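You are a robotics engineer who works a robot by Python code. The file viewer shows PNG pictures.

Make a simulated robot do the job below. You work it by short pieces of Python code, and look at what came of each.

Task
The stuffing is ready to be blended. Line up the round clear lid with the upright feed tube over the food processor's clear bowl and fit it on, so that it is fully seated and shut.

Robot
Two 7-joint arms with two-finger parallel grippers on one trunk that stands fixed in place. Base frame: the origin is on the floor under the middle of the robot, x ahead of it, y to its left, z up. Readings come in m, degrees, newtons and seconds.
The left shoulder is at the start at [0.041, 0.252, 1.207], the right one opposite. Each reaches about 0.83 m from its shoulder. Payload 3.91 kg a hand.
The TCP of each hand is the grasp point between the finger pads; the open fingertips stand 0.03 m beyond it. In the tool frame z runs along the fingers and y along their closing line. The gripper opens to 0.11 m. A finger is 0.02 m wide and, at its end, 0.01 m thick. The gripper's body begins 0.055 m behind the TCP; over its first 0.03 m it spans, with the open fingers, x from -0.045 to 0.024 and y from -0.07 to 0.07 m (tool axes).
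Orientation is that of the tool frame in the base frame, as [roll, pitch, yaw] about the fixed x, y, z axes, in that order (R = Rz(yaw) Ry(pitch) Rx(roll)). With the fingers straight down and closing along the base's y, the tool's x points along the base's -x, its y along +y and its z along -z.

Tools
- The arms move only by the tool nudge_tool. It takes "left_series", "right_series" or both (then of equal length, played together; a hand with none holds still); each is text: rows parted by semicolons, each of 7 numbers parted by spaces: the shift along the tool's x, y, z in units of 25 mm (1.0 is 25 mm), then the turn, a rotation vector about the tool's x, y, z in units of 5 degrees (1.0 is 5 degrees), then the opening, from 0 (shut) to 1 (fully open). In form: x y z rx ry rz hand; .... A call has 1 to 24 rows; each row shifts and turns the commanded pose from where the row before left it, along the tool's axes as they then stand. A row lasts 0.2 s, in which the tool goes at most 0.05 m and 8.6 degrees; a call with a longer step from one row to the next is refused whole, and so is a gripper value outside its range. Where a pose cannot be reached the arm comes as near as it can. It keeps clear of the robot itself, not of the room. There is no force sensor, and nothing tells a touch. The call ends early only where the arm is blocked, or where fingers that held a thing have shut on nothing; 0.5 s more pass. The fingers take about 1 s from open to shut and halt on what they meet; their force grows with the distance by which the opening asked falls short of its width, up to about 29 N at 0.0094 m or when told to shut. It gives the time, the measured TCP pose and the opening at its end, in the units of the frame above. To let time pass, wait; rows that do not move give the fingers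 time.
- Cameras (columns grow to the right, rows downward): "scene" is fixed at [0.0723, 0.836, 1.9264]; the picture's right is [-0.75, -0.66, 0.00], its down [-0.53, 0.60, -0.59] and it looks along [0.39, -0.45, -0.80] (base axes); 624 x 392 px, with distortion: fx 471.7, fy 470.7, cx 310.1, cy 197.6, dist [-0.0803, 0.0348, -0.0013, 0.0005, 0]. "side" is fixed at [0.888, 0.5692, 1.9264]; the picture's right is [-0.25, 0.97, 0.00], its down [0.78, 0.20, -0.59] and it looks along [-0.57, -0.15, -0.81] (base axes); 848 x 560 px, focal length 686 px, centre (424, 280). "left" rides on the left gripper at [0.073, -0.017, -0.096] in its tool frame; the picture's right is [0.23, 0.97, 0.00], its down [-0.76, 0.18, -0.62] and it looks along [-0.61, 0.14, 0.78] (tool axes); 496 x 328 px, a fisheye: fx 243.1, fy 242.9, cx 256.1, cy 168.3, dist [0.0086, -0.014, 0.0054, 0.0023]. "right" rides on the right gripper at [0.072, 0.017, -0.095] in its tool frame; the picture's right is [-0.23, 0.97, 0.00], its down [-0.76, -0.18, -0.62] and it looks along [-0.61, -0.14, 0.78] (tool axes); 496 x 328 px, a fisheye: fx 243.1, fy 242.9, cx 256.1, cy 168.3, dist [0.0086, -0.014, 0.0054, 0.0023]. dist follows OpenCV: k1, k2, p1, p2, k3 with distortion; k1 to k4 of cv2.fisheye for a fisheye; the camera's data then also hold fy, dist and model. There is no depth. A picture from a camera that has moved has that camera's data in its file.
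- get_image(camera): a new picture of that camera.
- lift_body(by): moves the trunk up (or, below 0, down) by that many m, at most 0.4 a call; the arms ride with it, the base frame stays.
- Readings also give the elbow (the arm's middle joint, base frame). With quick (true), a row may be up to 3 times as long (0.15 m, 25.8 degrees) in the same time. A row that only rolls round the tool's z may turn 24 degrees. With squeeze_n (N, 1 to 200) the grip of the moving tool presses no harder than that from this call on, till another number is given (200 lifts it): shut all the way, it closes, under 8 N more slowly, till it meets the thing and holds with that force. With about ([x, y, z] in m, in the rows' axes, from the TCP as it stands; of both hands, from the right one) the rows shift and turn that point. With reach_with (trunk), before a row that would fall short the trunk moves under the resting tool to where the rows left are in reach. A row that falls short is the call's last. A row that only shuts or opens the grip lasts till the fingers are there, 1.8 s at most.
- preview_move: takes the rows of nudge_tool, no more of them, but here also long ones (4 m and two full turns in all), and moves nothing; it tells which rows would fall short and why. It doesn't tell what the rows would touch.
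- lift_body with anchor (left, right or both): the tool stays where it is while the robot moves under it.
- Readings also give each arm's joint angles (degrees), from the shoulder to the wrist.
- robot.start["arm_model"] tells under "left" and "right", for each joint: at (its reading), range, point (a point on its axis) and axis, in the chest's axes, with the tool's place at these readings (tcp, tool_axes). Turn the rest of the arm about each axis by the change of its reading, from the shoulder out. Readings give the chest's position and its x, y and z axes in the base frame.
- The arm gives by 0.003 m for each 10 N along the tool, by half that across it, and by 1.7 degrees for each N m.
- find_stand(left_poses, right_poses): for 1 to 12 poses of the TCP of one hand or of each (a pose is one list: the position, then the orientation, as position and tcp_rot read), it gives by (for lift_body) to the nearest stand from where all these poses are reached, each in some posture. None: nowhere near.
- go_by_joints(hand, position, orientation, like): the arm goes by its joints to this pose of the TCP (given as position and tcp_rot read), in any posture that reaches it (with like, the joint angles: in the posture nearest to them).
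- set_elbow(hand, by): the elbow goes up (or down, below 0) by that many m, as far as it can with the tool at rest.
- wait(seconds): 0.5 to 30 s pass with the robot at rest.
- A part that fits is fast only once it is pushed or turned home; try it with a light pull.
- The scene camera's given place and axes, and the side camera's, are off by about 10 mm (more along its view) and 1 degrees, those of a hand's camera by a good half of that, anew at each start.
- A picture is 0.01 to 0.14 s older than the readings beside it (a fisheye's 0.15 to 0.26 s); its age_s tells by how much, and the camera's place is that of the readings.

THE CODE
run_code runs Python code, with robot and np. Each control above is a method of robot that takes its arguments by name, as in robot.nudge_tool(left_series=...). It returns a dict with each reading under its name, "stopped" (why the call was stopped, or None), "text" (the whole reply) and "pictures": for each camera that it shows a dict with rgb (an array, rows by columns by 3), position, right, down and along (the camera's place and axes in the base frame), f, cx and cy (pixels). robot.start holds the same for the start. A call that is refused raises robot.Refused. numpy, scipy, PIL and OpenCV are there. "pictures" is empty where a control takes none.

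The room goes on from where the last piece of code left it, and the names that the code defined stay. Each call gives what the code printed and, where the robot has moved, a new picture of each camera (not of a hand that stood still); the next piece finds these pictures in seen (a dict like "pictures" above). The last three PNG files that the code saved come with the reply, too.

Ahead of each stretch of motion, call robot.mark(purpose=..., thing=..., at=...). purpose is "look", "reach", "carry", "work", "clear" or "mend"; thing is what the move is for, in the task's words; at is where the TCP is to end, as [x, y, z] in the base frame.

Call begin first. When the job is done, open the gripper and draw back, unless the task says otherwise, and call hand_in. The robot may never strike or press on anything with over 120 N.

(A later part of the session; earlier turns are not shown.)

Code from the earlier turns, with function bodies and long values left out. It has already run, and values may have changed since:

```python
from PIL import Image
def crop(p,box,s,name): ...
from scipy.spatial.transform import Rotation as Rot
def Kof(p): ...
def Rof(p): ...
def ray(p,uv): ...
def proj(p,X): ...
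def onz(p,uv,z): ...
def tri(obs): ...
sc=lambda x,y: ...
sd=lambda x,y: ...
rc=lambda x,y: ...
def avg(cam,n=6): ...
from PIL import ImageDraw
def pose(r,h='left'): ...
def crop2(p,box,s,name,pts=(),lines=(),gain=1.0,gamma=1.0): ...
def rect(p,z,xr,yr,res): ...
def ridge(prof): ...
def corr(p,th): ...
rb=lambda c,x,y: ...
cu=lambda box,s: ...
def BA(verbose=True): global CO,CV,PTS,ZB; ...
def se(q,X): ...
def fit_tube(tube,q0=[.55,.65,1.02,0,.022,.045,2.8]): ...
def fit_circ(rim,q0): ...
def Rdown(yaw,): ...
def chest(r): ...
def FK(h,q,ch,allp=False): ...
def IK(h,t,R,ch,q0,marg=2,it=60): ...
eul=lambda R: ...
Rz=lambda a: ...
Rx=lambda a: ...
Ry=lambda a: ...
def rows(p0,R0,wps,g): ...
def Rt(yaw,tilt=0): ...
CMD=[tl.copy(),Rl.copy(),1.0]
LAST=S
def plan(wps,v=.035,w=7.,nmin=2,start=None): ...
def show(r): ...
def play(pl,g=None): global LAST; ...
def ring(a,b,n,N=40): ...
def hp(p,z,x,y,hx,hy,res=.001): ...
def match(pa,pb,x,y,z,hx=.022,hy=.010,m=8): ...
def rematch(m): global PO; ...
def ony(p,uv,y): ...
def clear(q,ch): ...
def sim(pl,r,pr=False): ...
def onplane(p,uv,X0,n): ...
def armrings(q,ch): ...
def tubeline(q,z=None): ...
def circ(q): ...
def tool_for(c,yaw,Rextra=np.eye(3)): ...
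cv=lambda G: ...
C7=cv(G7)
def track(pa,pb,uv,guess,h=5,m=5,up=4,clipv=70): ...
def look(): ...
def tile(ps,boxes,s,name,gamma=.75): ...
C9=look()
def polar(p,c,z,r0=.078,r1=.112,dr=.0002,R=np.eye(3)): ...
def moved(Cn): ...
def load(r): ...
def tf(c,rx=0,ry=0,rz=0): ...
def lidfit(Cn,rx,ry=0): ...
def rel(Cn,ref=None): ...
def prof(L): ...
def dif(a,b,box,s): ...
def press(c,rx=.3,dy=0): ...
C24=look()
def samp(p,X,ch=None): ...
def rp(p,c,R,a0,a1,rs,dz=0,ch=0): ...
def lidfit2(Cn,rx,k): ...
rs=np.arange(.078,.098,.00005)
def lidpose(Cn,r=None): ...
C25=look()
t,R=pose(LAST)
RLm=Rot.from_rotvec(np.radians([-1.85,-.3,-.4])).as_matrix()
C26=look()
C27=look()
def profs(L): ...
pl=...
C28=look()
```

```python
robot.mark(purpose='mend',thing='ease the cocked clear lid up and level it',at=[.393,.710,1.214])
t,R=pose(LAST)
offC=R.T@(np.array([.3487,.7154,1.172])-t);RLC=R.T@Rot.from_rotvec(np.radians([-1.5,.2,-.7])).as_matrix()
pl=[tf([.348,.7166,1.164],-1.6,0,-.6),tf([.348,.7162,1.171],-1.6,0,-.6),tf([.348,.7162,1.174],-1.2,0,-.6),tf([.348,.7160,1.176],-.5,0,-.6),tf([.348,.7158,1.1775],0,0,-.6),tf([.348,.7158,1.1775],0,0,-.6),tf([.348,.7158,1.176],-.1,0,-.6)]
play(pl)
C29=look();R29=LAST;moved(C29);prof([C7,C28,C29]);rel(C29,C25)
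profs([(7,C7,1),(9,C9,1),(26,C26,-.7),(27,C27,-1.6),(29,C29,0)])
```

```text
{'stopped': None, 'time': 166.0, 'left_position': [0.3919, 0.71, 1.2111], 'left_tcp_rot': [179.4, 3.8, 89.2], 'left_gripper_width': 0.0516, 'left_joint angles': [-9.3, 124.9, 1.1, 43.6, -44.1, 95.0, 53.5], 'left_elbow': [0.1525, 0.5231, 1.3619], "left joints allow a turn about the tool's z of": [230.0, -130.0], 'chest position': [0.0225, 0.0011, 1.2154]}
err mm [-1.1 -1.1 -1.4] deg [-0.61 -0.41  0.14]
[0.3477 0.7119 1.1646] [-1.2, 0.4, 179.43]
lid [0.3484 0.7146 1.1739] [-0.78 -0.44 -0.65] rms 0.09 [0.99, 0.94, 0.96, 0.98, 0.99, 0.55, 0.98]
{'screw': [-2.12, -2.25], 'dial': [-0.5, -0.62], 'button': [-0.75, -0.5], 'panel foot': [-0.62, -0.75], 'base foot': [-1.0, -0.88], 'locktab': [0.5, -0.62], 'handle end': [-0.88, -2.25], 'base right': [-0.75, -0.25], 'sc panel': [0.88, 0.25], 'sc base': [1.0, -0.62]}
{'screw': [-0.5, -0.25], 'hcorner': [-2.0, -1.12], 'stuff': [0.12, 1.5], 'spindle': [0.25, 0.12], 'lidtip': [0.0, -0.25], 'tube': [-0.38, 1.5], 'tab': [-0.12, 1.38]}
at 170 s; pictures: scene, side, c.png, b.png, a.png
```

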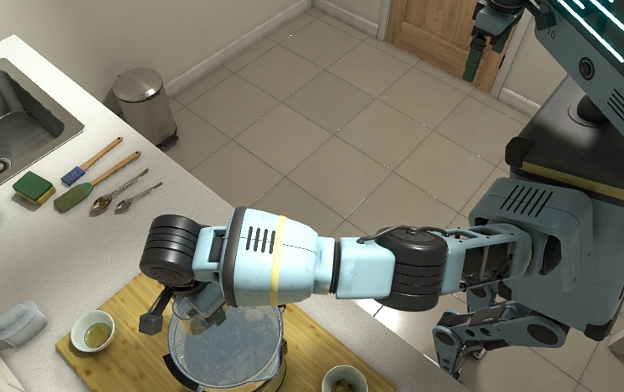

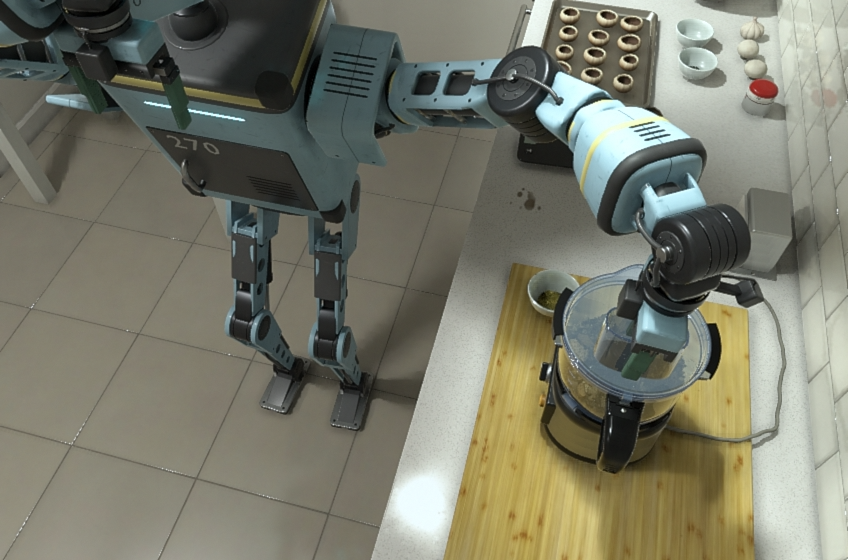

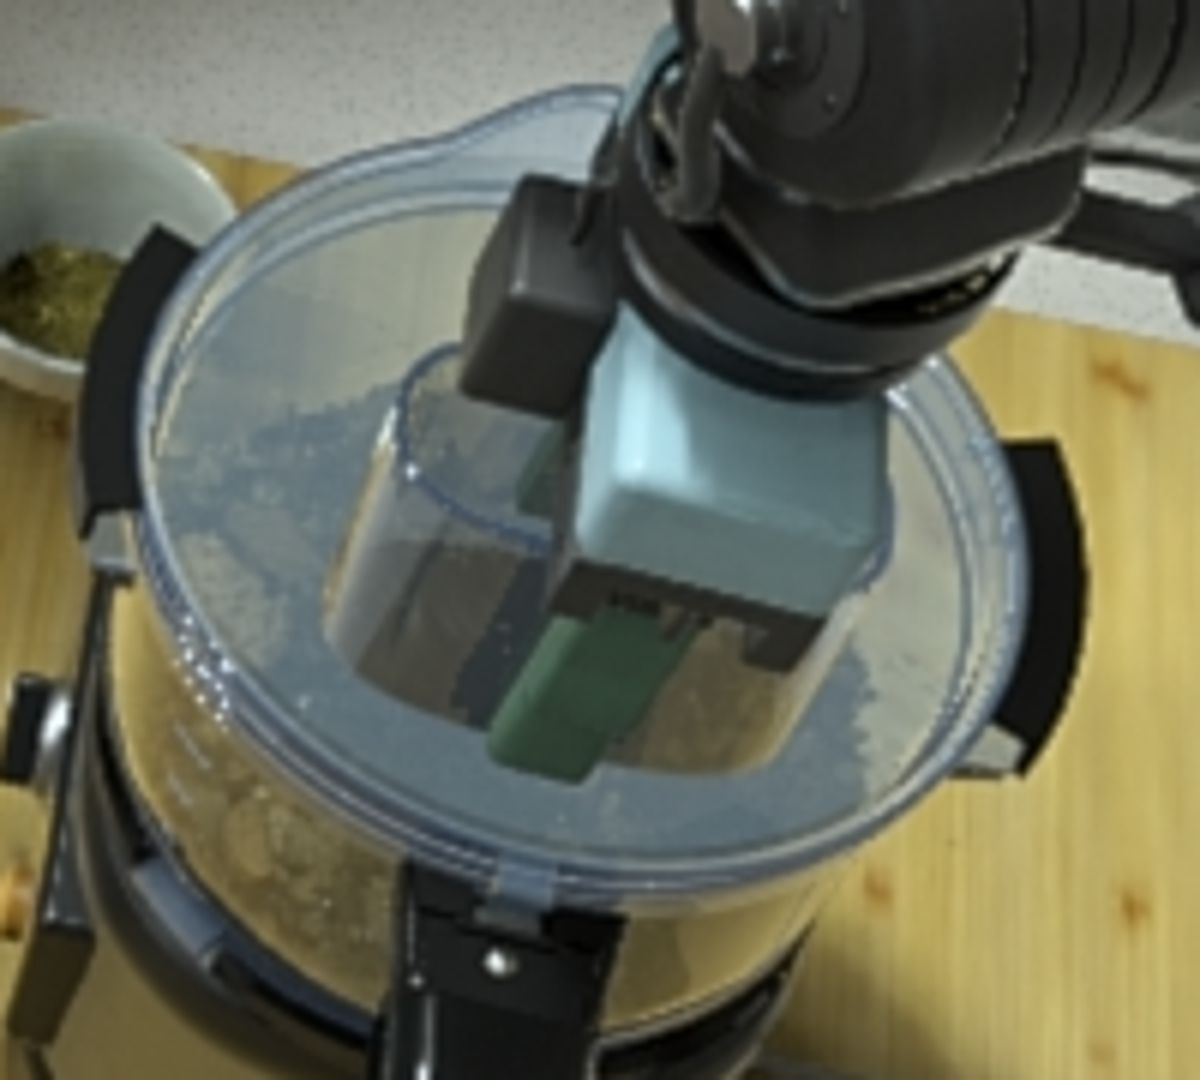

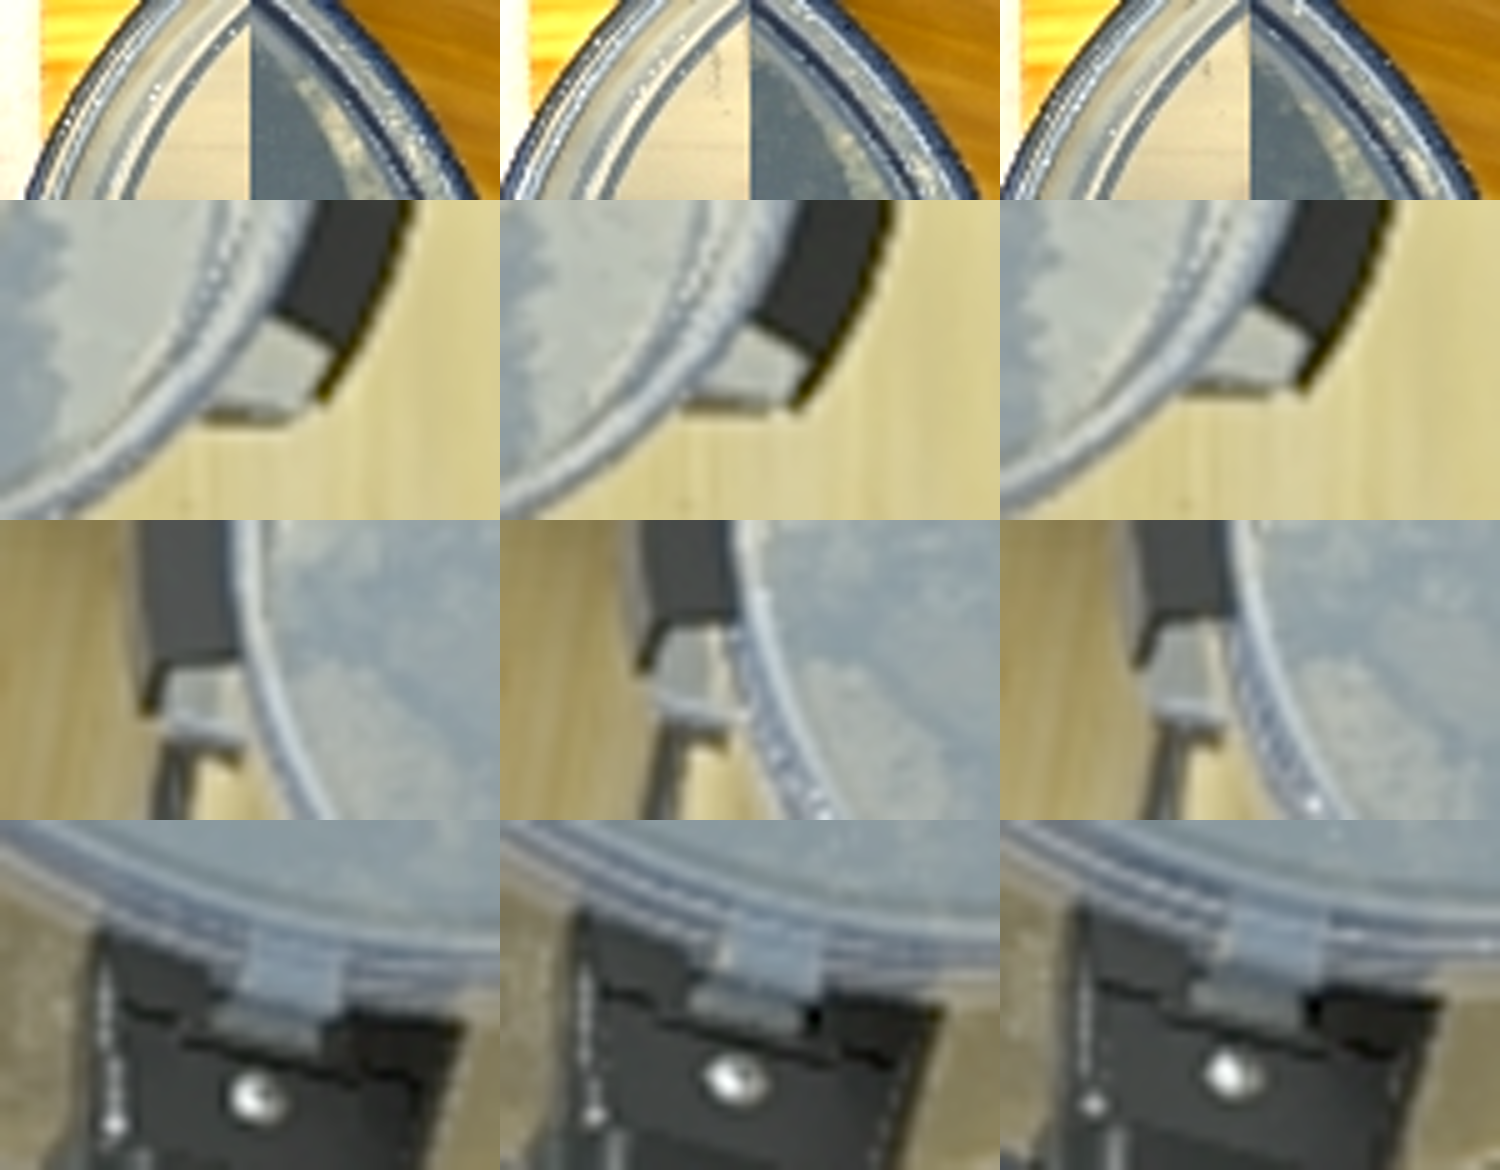

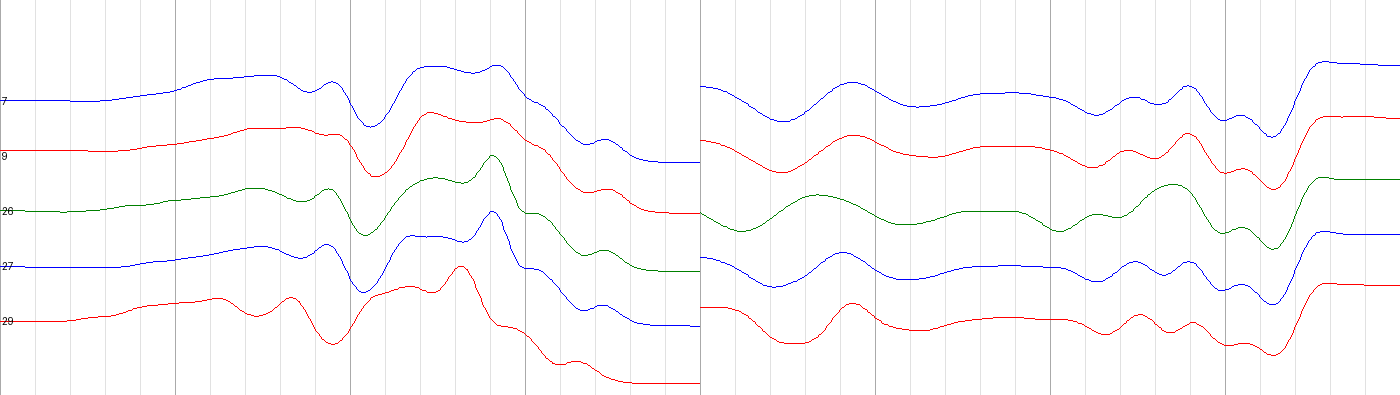

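```python
Cn=look()
print(CMD)
print(offC,RLC)
```

```text
[0.3477 0.7119 1.1646] [-1.2, 0.4, 179.43]
lid [0.3484 0.7149 1.1741] [-0.64 -0.49 -0.87] rms 0.08 [0.99, 0.94, 0.98, 0.98, 0.98, 0.52, 0.97]
[array([0.393 , 0.7111, 1.2125]), array([[ 0.0159,  0.9999,  0.0023],
       [ 0.9983, -0.0157, -0.0558],
       [-0.0558,  0.0032, -0.9984]]), 0]
[ 0.006  -0.0452  0.036 ] [[ 0.0054  0.9985 -0.054 ]
 [ 1.     -0.0053  0.0032]
 [ 0.0029 -0.0541 -0.9985]]
at 177 s; pictures: a.png, b.png, c.png
```

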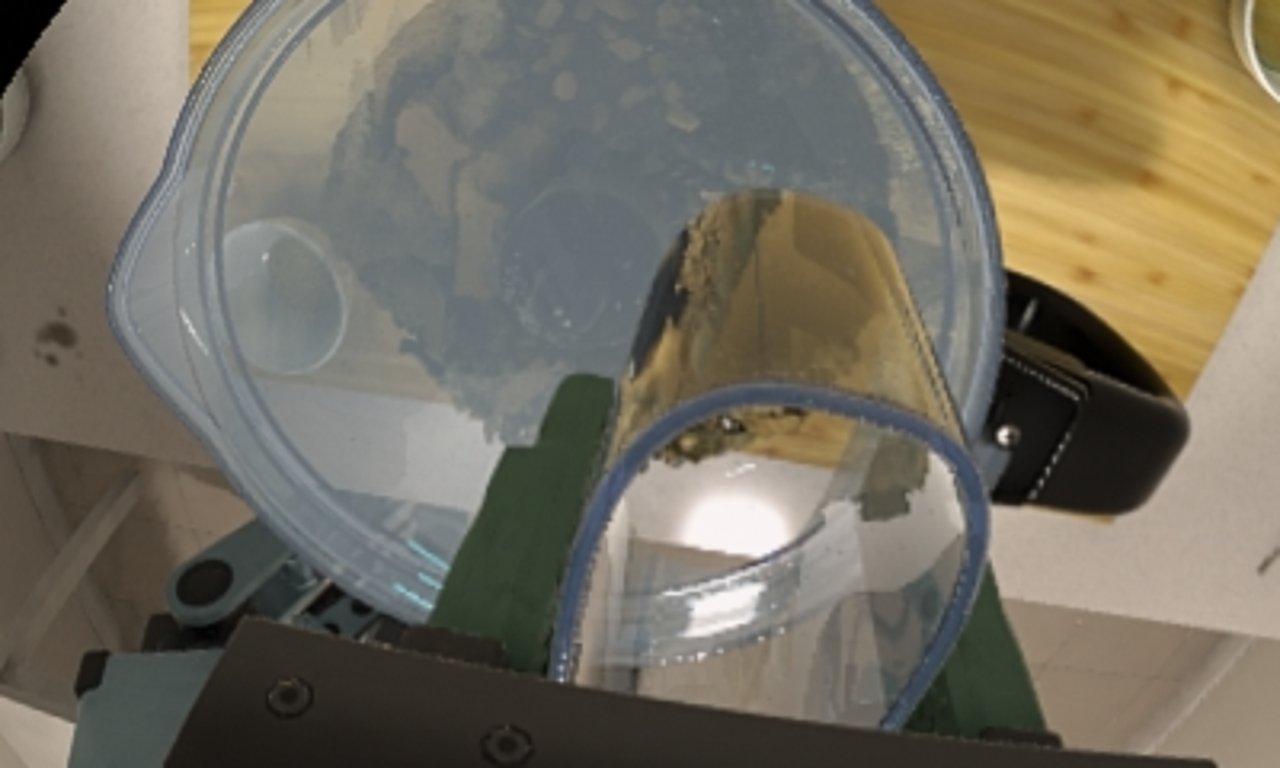

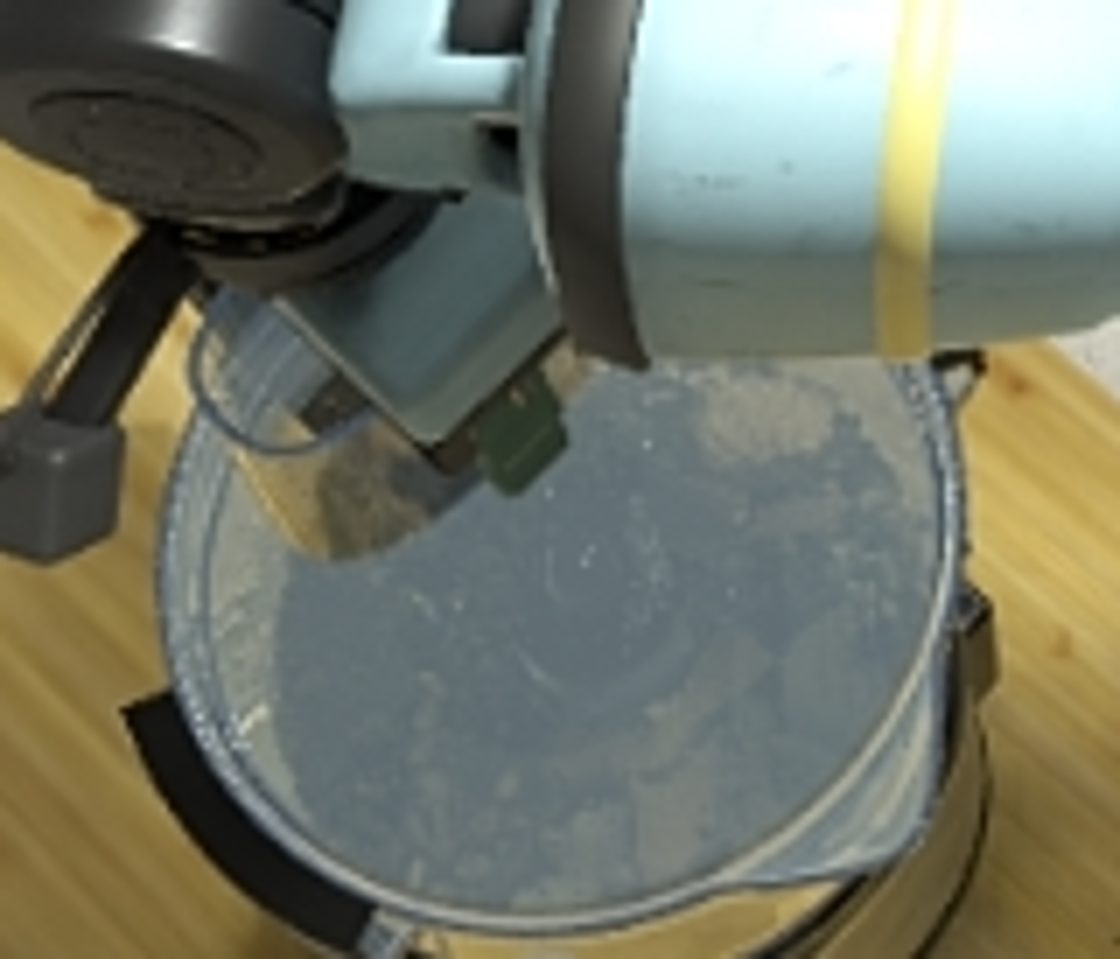

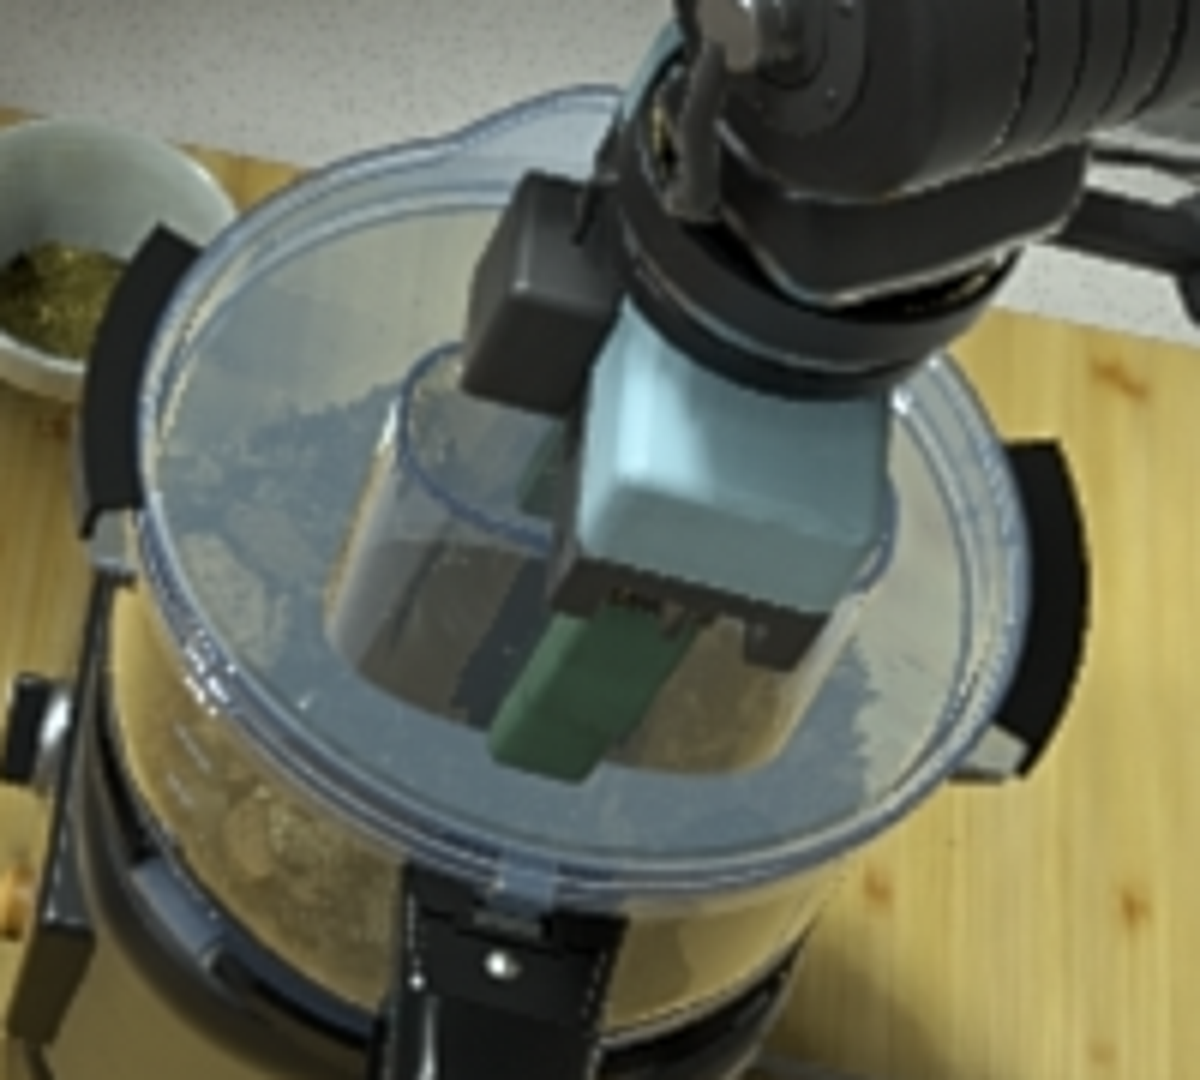

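```python
p,R=tf([.3488,.7168,1.176],.3,0.2,-.6)
robot.mark(purpose="mend",thing="round clear lid",at=[float(v) for v in p])
play(plan([(p,R)],v=.001,nmin=3))
GUESS=np.array([.3492,.7158,1.175])
C30=look();moved(C30)
```

```text
{'stopped': None, 'time': 178.6, 'left_position': [0.3926, 0.7112, 1.2118], 'left_tcp_rot': [179.7, 3.5, 89.1], 'left_gripper_width': 0.0516, 'left_joint angles': [-10.2, 125.1, 1.3, 42.9, -44.0, 95.1, 53.1], 'left_elbow': [0.1584, 0.5242, 1.3634], "left joints allow a turn about the tool's z of": [230.0, -130.0], 'chest position': [0.0221, 0.0007, 1.2154]}
err mm [-1.3 -0.6 -0.5] deg [-0.7  -0.31  0.02]
[0.3482 0.7134 1.1655] [-1.5, 0.11, 179.31]
lid [0.3487 0.7153 1.1746] [-0.44  0.13 -0.8 ] rms 0.07 [0.99, 0.95, 0.96, 0.98, 0.98, 0.72, 0.98]
{'screw': [-1.75, -1.62], 'dial': [-0.5, -0.75], 'button': [-0.75, -0.62], 'panel foot': [-0.62, -0.75], 'base foot': [-1.0, -0.88], 'locktab': [-1.0, -2.12], 'handle end': [-1.25, -1.25], 'base right': [-0.62, -0.38], 'sc panel': [0.75, 0.12], 'sc base': [1.12, -0.88]}
at 183 s; pictures: scene, side, a.png, b.png, c.png
```

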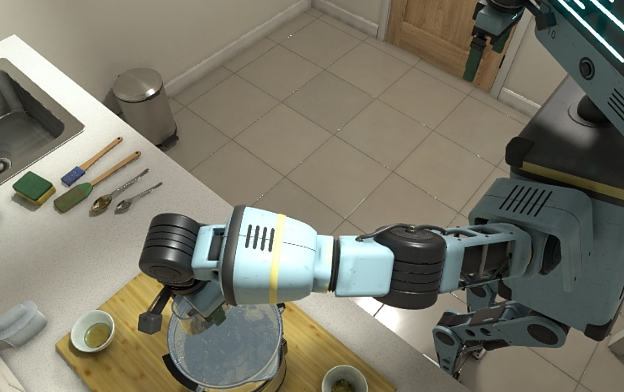

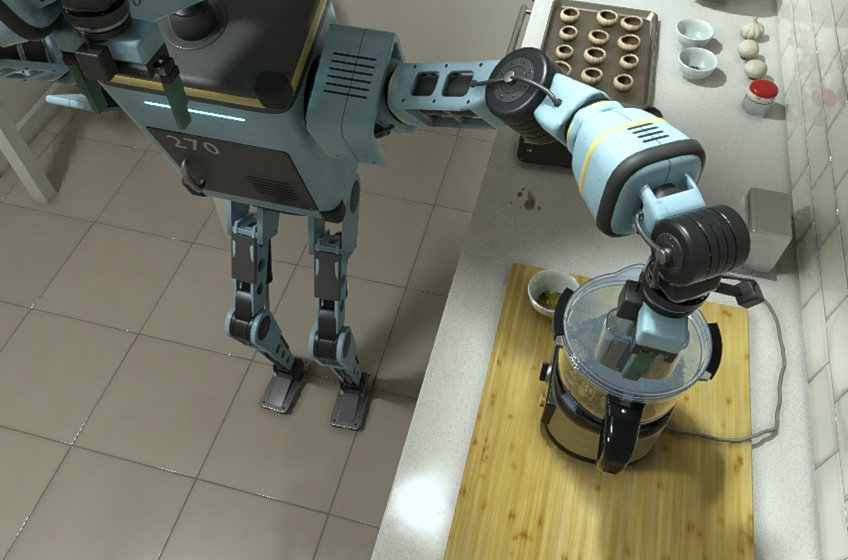

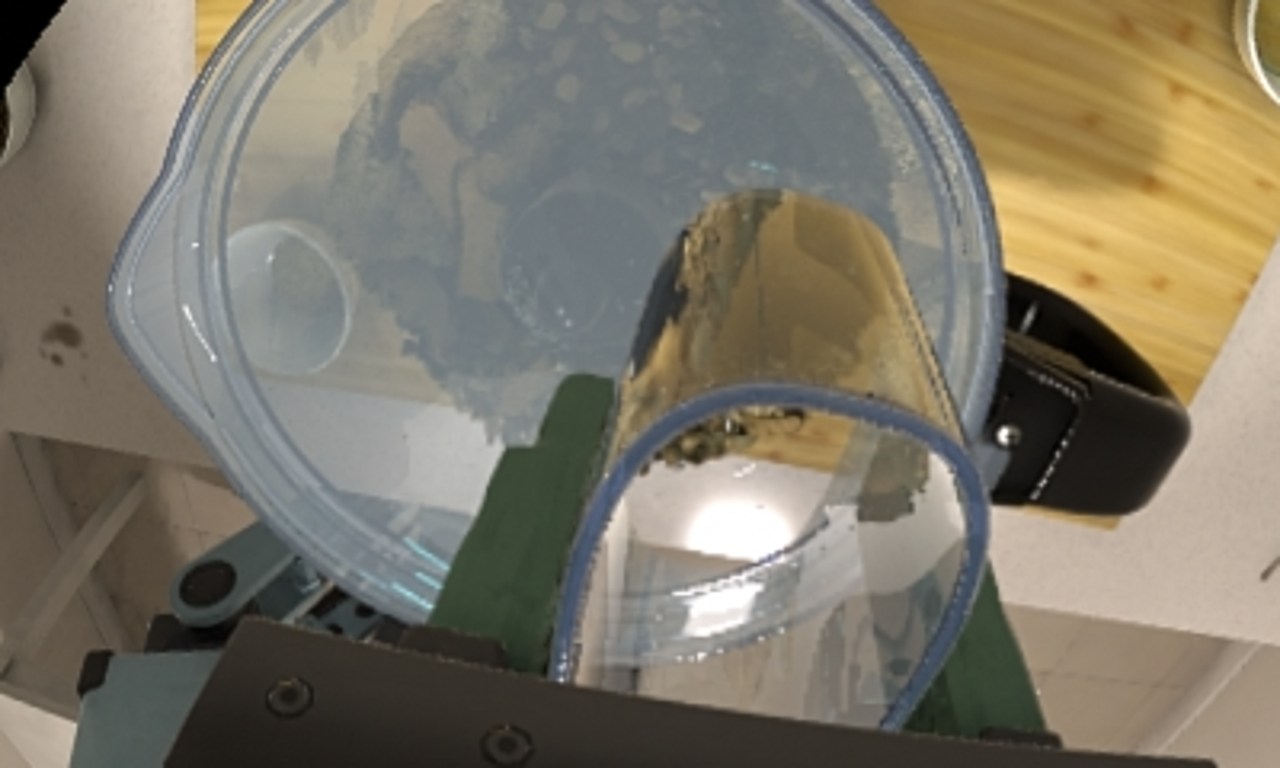

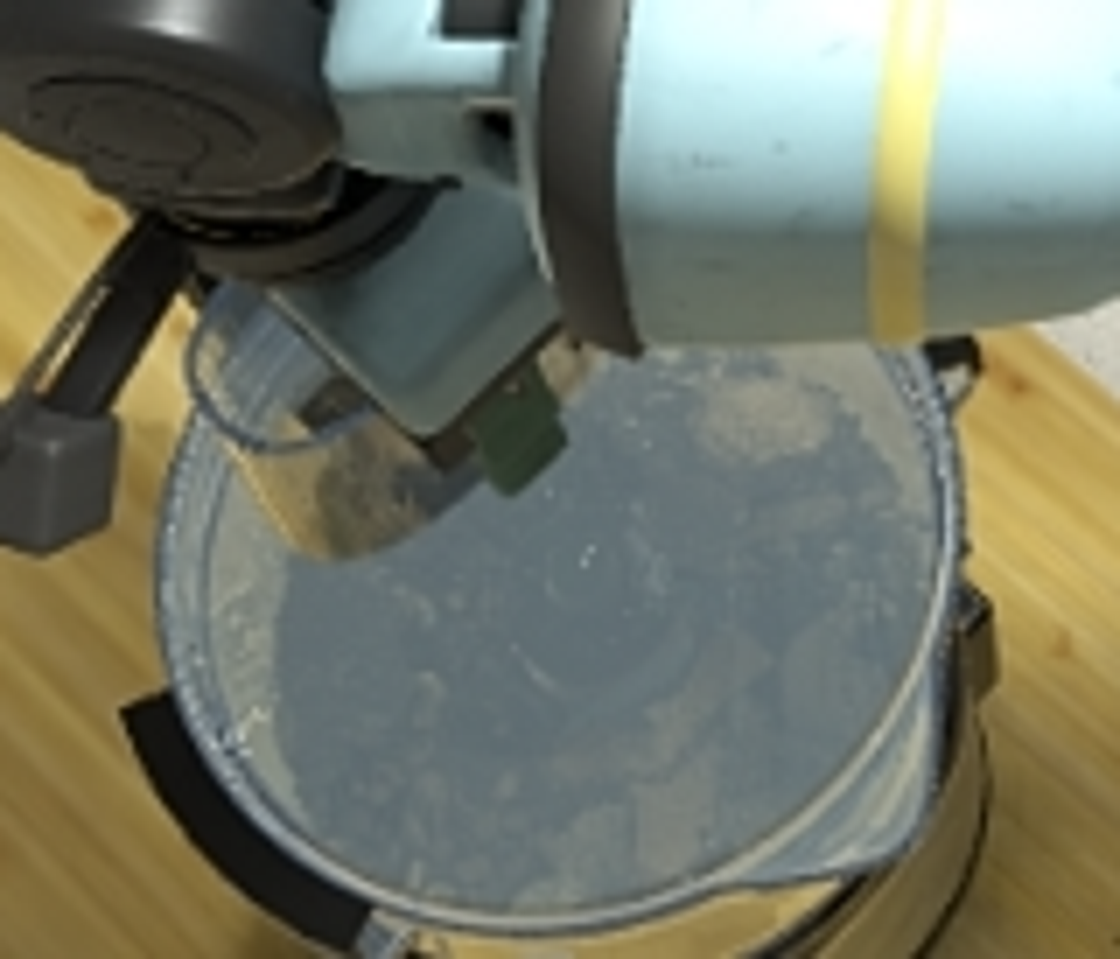

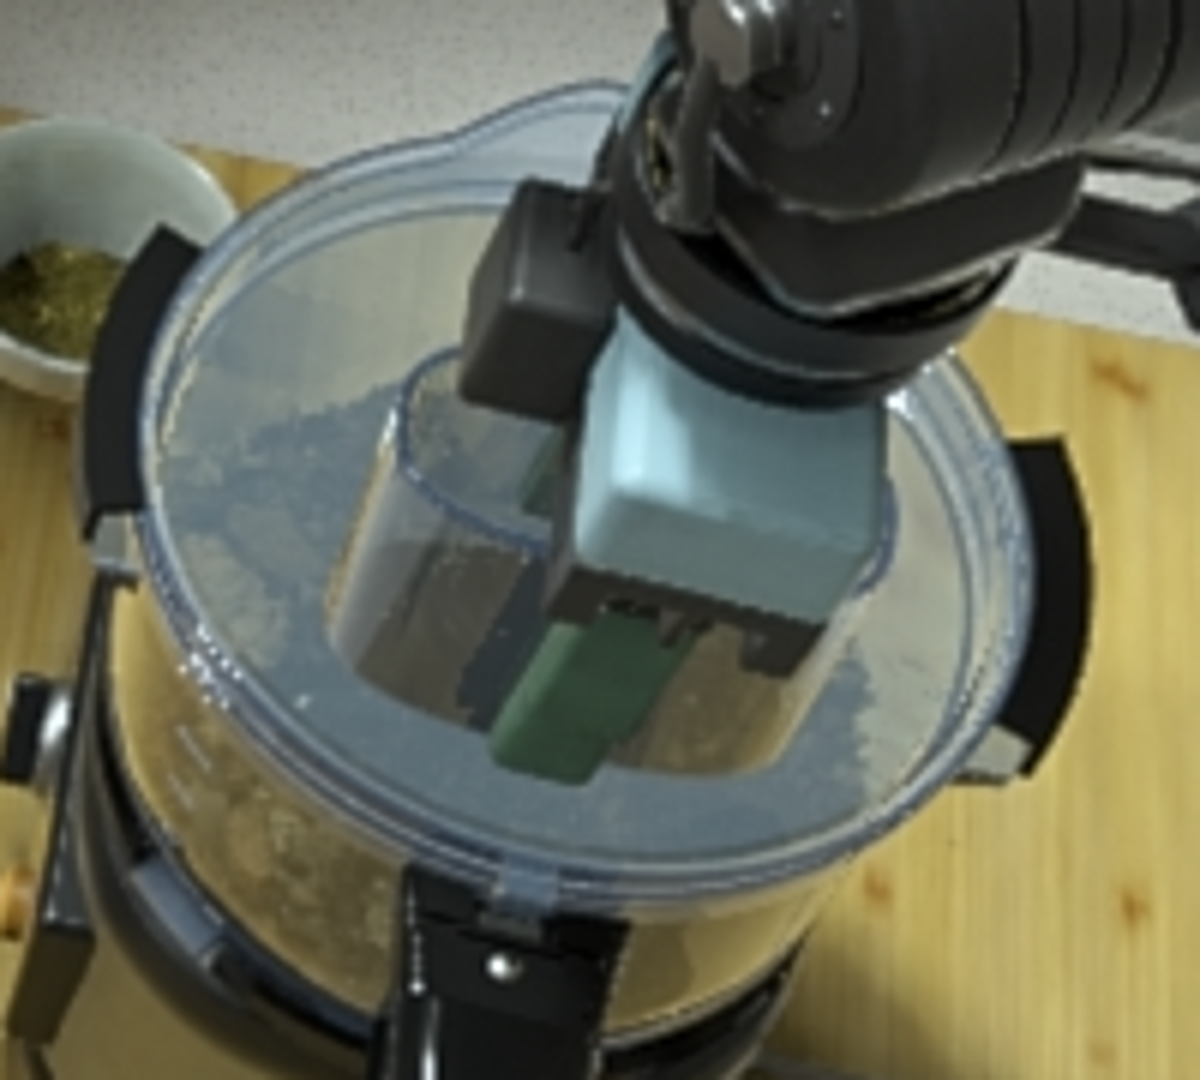

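```python
p,R=tf([.3492,.7160,1.172],-.8,0.0,-.6)
robot.mark(purpose="carry",thing="round clear lid",at=[float(v) for v in p])
play(plan([(p,R)],v=.0015,nmin=3))
GUESS=np.array([.3492,.7152,1.172])
C31=look();moved(C31)
play([(p,R)]*4,g=.6)
C32=look();moved(C32)
```

```text
{'stopped': None, 'time': 184.4, 'left_position': [0.3925, 0.7109, 1.2088], 'left_tcp_rot': [-179.9, 3.8, 89.0], 'left_gripper_width': 0.0516, 'left_joint angles': [-11.2, 125.2, 1.6, 42.0, -43.7, 95.6, 52.6], 'left_elbow': [0.1629, 0.5234, 1.36], "left joints allow a turn about the tool's z of": [230.0, -130.0], 'chest position': [0.0213, -0.0002, 1.2153]}
err mm [-1.7 -0.8  0.3] deg [ 0.1   0.29 -0.11]
[0.3478 0.713  1.1628] [-1.2, -0.3, 179.18]
lid [0.3485 0.7155 1.1732] [-0.9   0.18 -0.95] rms 0.09 [0.99, 0.95, 0.98, 0.98, 0.97, 0.72, 0.97]
{'screw': [-1.88, -1.75], 'dial': [-0.5, -0.75], 'button': [-0.75, -0.62], 'panel foot': [-0.62, -0.75], 'base foot': [0.38, -0.12], 'locktab': [1.25, 0.75], 'handle end': [-1.62, -1.88], 'base right': [-0.75, -0.38], 'sc panel': [0.88, 0.25], 'sc base': [1.12, -0.88]}
{'stopped': None, 'time': 189.3, 'left_position': [0.3936, 0.7122, 1.207], 'left_tcp_rot': [180.0, 3.9, 88.9], 'left_gripper_width': 0.0658, 'left_joint angles': [-11.3, 125.0, 1.7, 42.1, -43.6, 95.4, 52.5], 'left_elbow': [0.1609, 0.525, 1.3595], "left joints allow a turn about the tool's z of": [230.0, -130.0], 'chest position': [0.0213, -0.0002, 1.2152]}
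err mm [-0.6  0.5 -1.5] deg [ 0.    0.19 -0.2 ]
[0.349  0.7142 1.161 ] [-1.1, -0.2, 179.09]
lid [0.3488 0.7161 1.1723] [-1.44  0.15 -1.12] rms 0.07 [0.99, 0.94, 0.96, 0.97, 0.98, 0.67, 0.93]
{'screw': [-1.75, -1.62], 'dial': [-0.5, -0.75], 'button': [-0.75, -0.62], 'panel foot': [-0.62, -0.75], 'base foot': [-1.0, -0.88], 'locktab': [1.0, 0.75], 'handle end': [-1.0, -1.5], 'base right': [-1.0, -0.12], 'sc panel': [0.75, 0.25], 'sc base': [1.12, -0.88]}
at 189 s; pictures: scene, left, side, a.png, b.png, c.png
```

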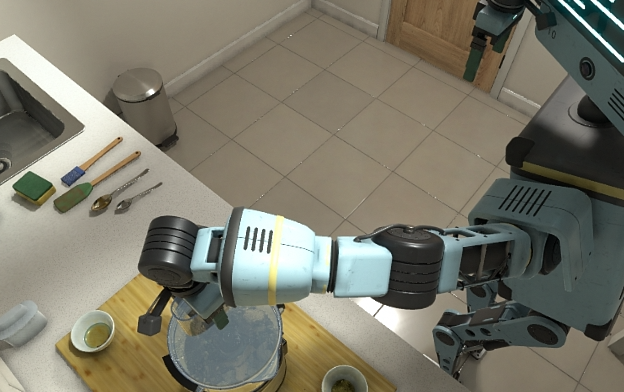

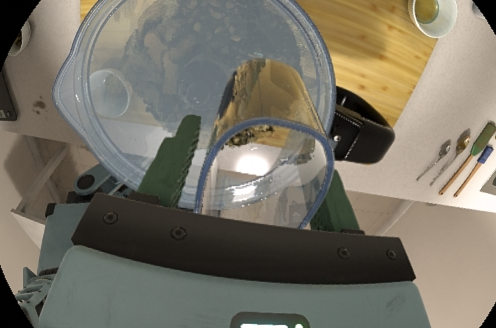

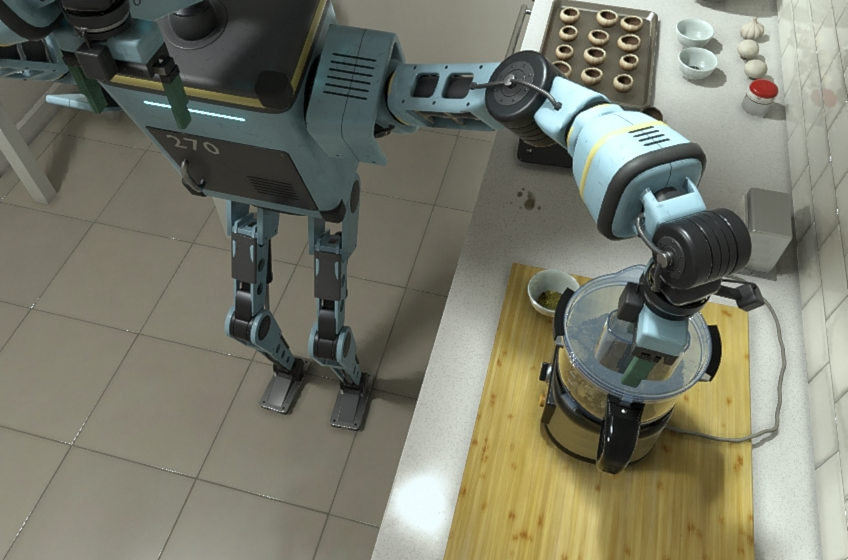

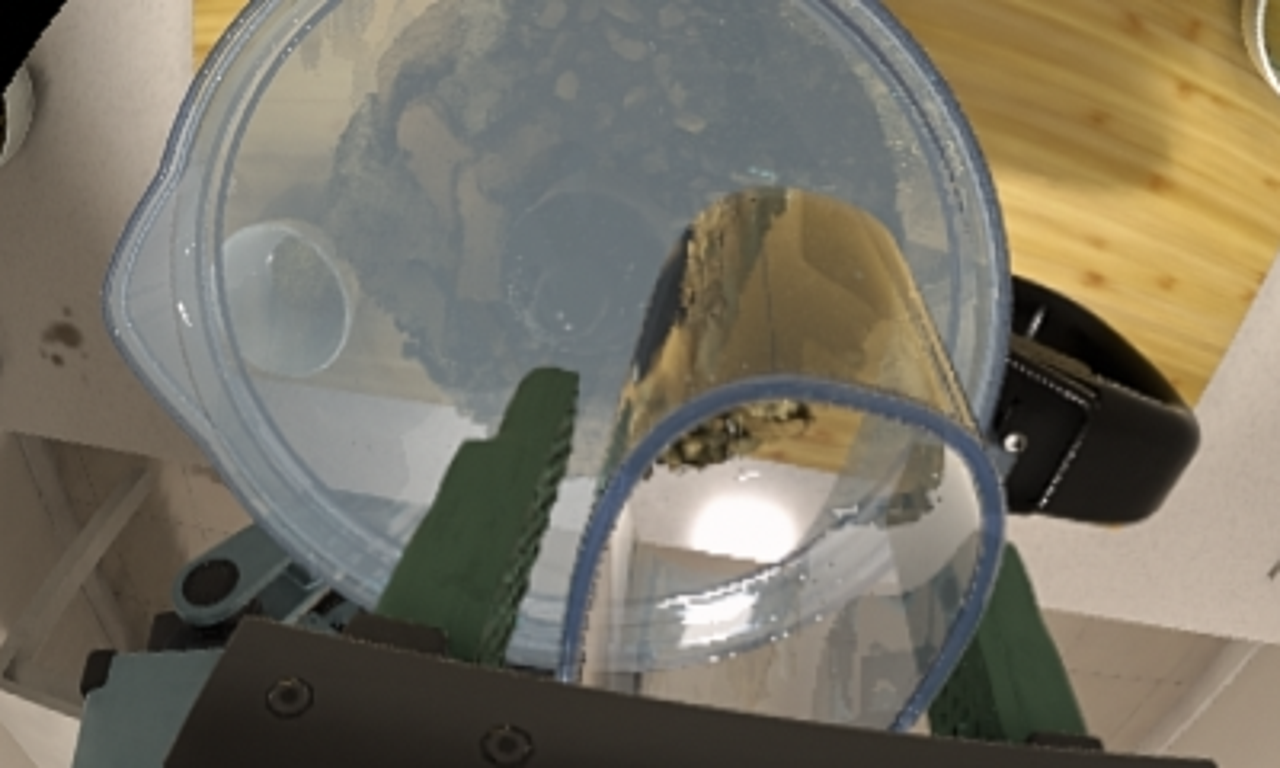

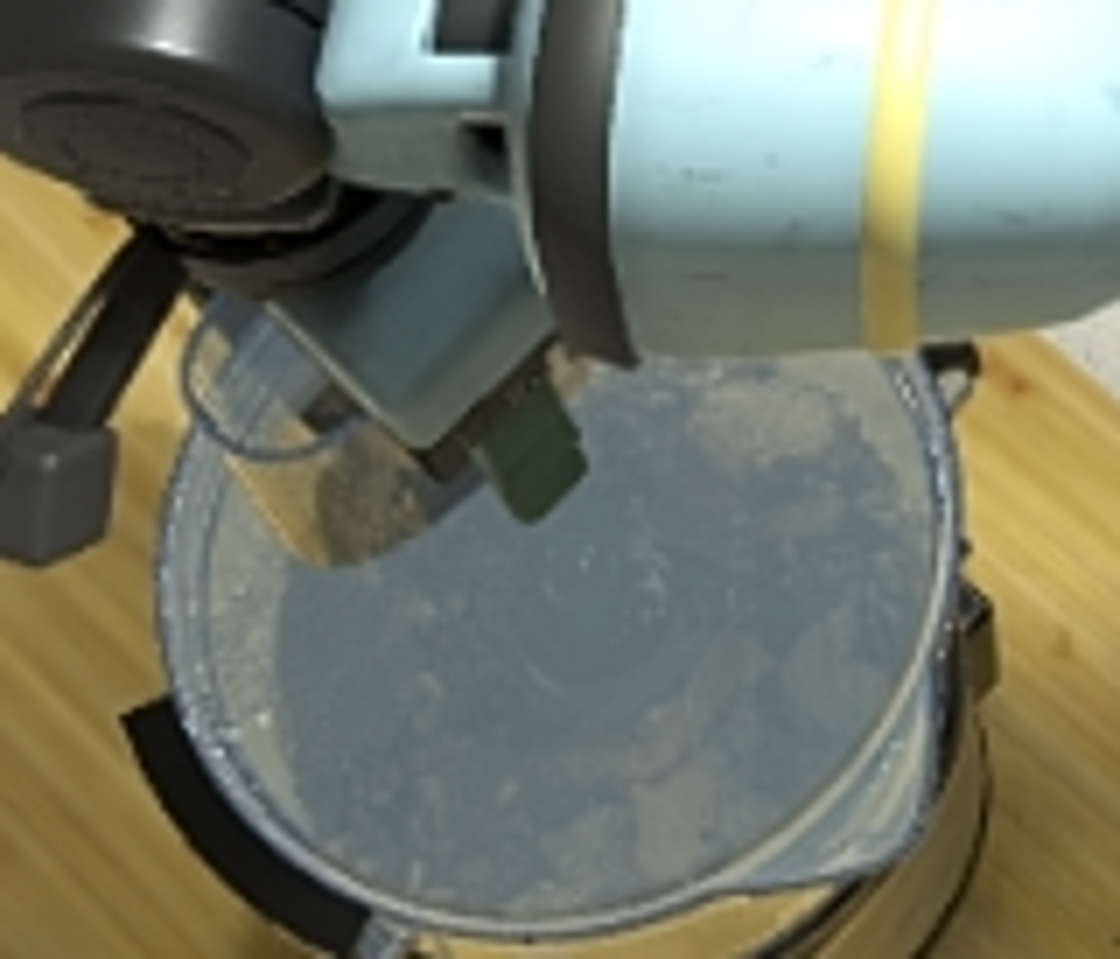

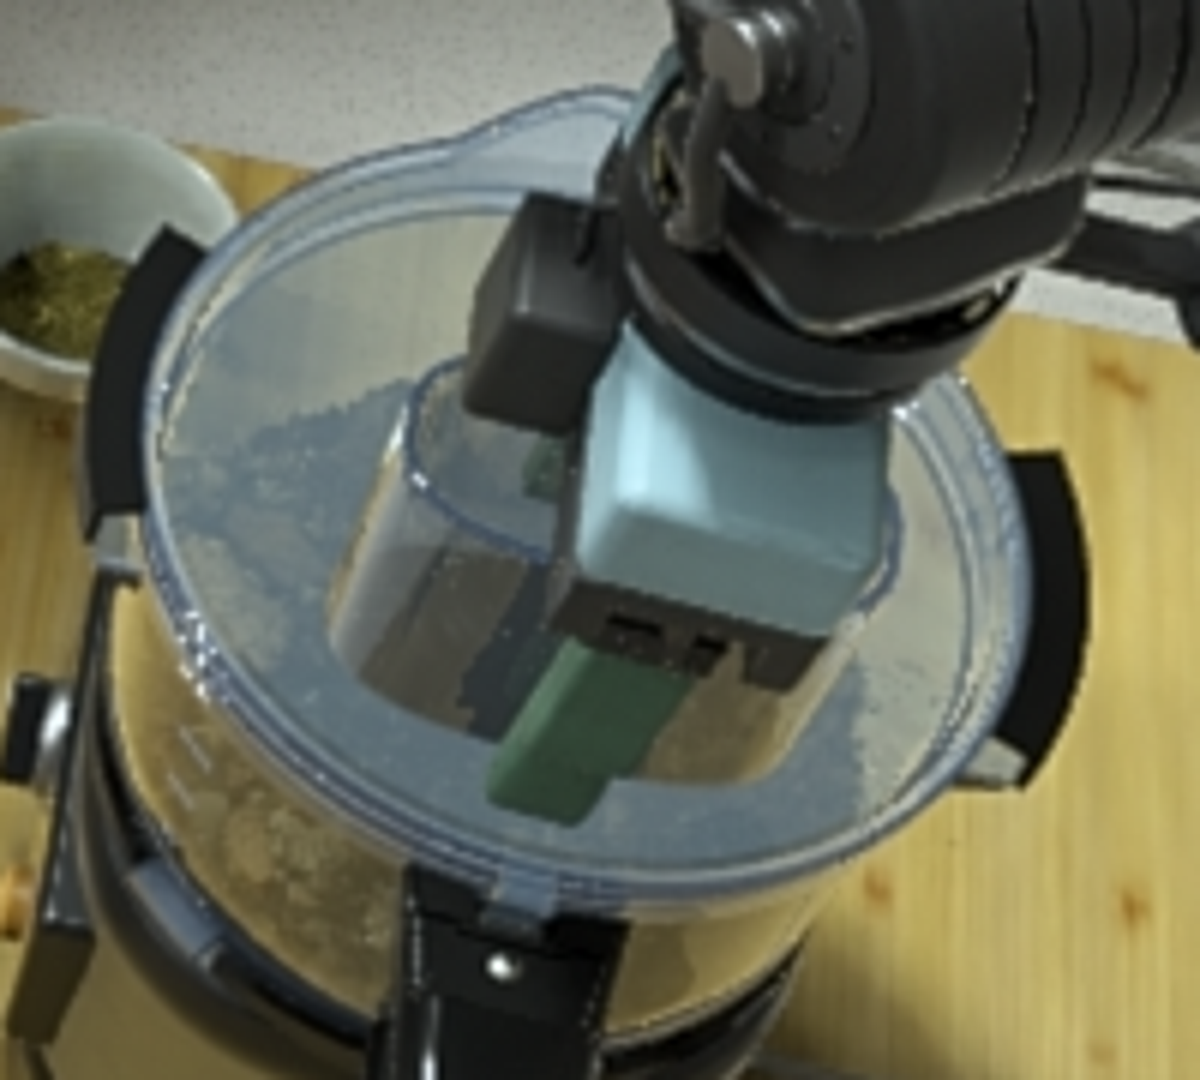

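```python
print(CMD)
Rp=Rt(89,0);print(Rp)
pA=np.array([.3935,.648,1.222]);pB=np.array([.345,.652,1.216])
pl1=plan([(CMD[0]+[0,-.012,.008],CMD[1]),(pA,Rt(89,2))],v=.02)
print(len(pl1))
pl2=plan([(np.array([.37,.643,1.222]),Rt(89,1)),(pB,Rp)],v=.015,start=(pA,Rt(89,2)))
print(len(pl2))
gs=[.6]*len(pl1)+list(np.linspace(.6,0,len(pl2)+1)[1:])
print(robot.preview_move(left_series=rows(CMD[0],CMD[1],pl1+pl2,gs))['text'])
```

```text
[array([0.3942, 0.7117, 1.2085]), array([[ 0.0159,  0.9999,  0.0023],
       [ 0.9976, -0.0157, -0.068 ],
       [-0.068 ,  0.0033, -0.9977]]), 0.6]
[[ 0.0175  0.9998  0.    ]
 [ 0.9998 -0.0175 -0.    ]
 [ 0.      0.     -1.    ]]
4
4
every row is in reach
at 189 s; pictures: scene, side
```

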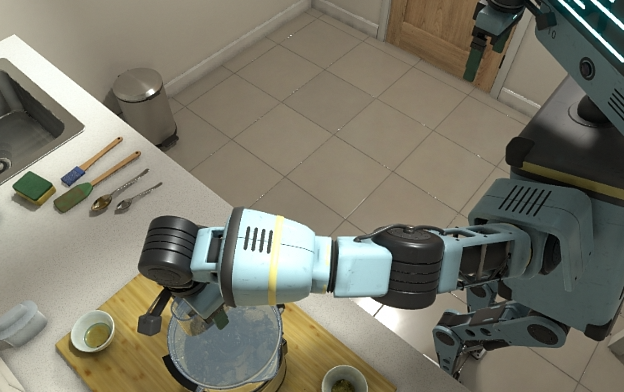

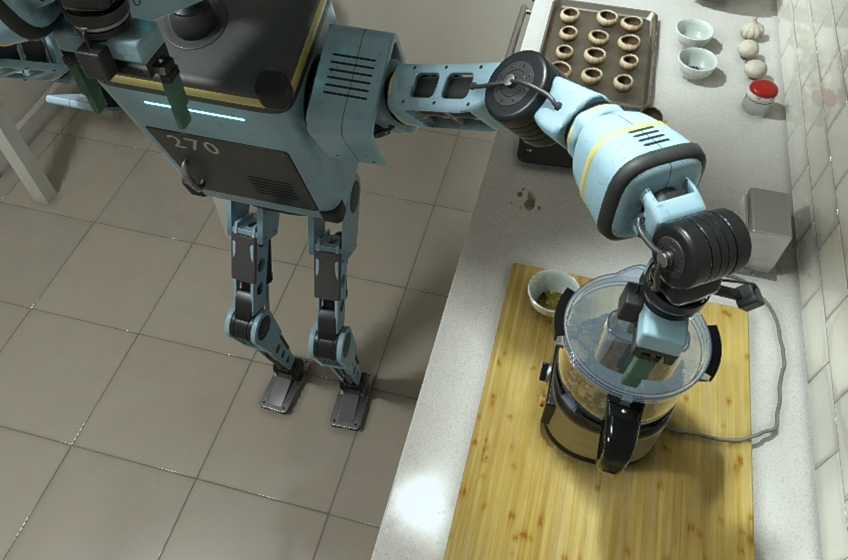

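```python
pA=np.array([.3935,.648,1.222]);pB=np.array([.345,.647,1.220])
pl=plan([(CMD[0]+[0,-.015,.008],CMD[1]),(np.array([.394,.665,1.221]),Rt(89,2.5)),(np.array([.390,.645,1.222]),Rt(89,2)),(np.array([.37,.641,1.222]),Rt(89,1)),(pB,Rp)],v=.014)
gs=[.6 if p[1]>.6465 and p[0]>.38 else 0 for p,_ in pl];k=gs.index(0);gs[k]=.3
print([(p.round(3).tolist(),g) for (p,_),g in zip(pl,gs)])
robot.mark(purpose="reach",thing="round clear lid",at=[float(v) for v in pB])
r=robot.nudge_tool(left_series=rows(CMD[0],CMD[1],pl,gs));LAST=r;CMD[:]=[pB,Rp,0];show(r)
GUESS=np.array([.3488,.7161,1.1723])
C33=look();moved(C33)
```

```text
[([0.394, 0.707, 1.211], 0.6), ([0.394, 0.699, 1.216], 0.6), ([0.394, 0.685, 1.219], 0.6), ([0.394, 0.67, 1.221], 0.6), ([0.393, 0.655, 1.222], 0.6), ([0.389, 0.644, 1.222], 0.3), ([0.374, 0.641, 1.222], 0), ([0.359, 0.642, 1.222], 0), ([0.35, 0.645, 1.221], 0), ([0.345, 0.647, 1.22], 0)]
{'stopped': None, 'time': 191.8, 'left_position': [0.3444, 0.6454, 1.2189], 'left_tcp_rot': [179.8, 0.0, 89.1], 'left_gripper_width': 0.0, 'left_joint angles': [21.8, 125.5, -14.3, 77.8, -53.2, 88.8, 70.8], 'left_elbow': [0.0585, 0.5278, 1.3953], "left joints allow a turn about the tool's z of": [250.0, -120.0], 'chest position': [0.0207, 0.0003, 1.2137]}
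[0.3    0.6504 1.1729] [-5.0, 0.02, 179.3]
lid [0.3489 0.7161 1.1724] [-1.56  0.09 -1.08] rms 0.1 [0.99, 0.94, 0.96, 0.98, 0.98, 0.97, 0.93]
{'screw': [-1.62, -1.5], 'dial': [-0.38, -0.88], 'button': [-0.75, -0.62], 'panel foot': [-0.62, -0.75], 'base foot': [0.12, -0.25], 'locktab': [0.62, 0.25], 'handle end': [-1.25, -1.5], 'base right': [-0.88, -0.25], 'sc panel': [0.75, 0.12], 'sc base': [1.12, -0.88]}
at 192 s; pictures: scene, left, side, a.png, b.png, c.png
```

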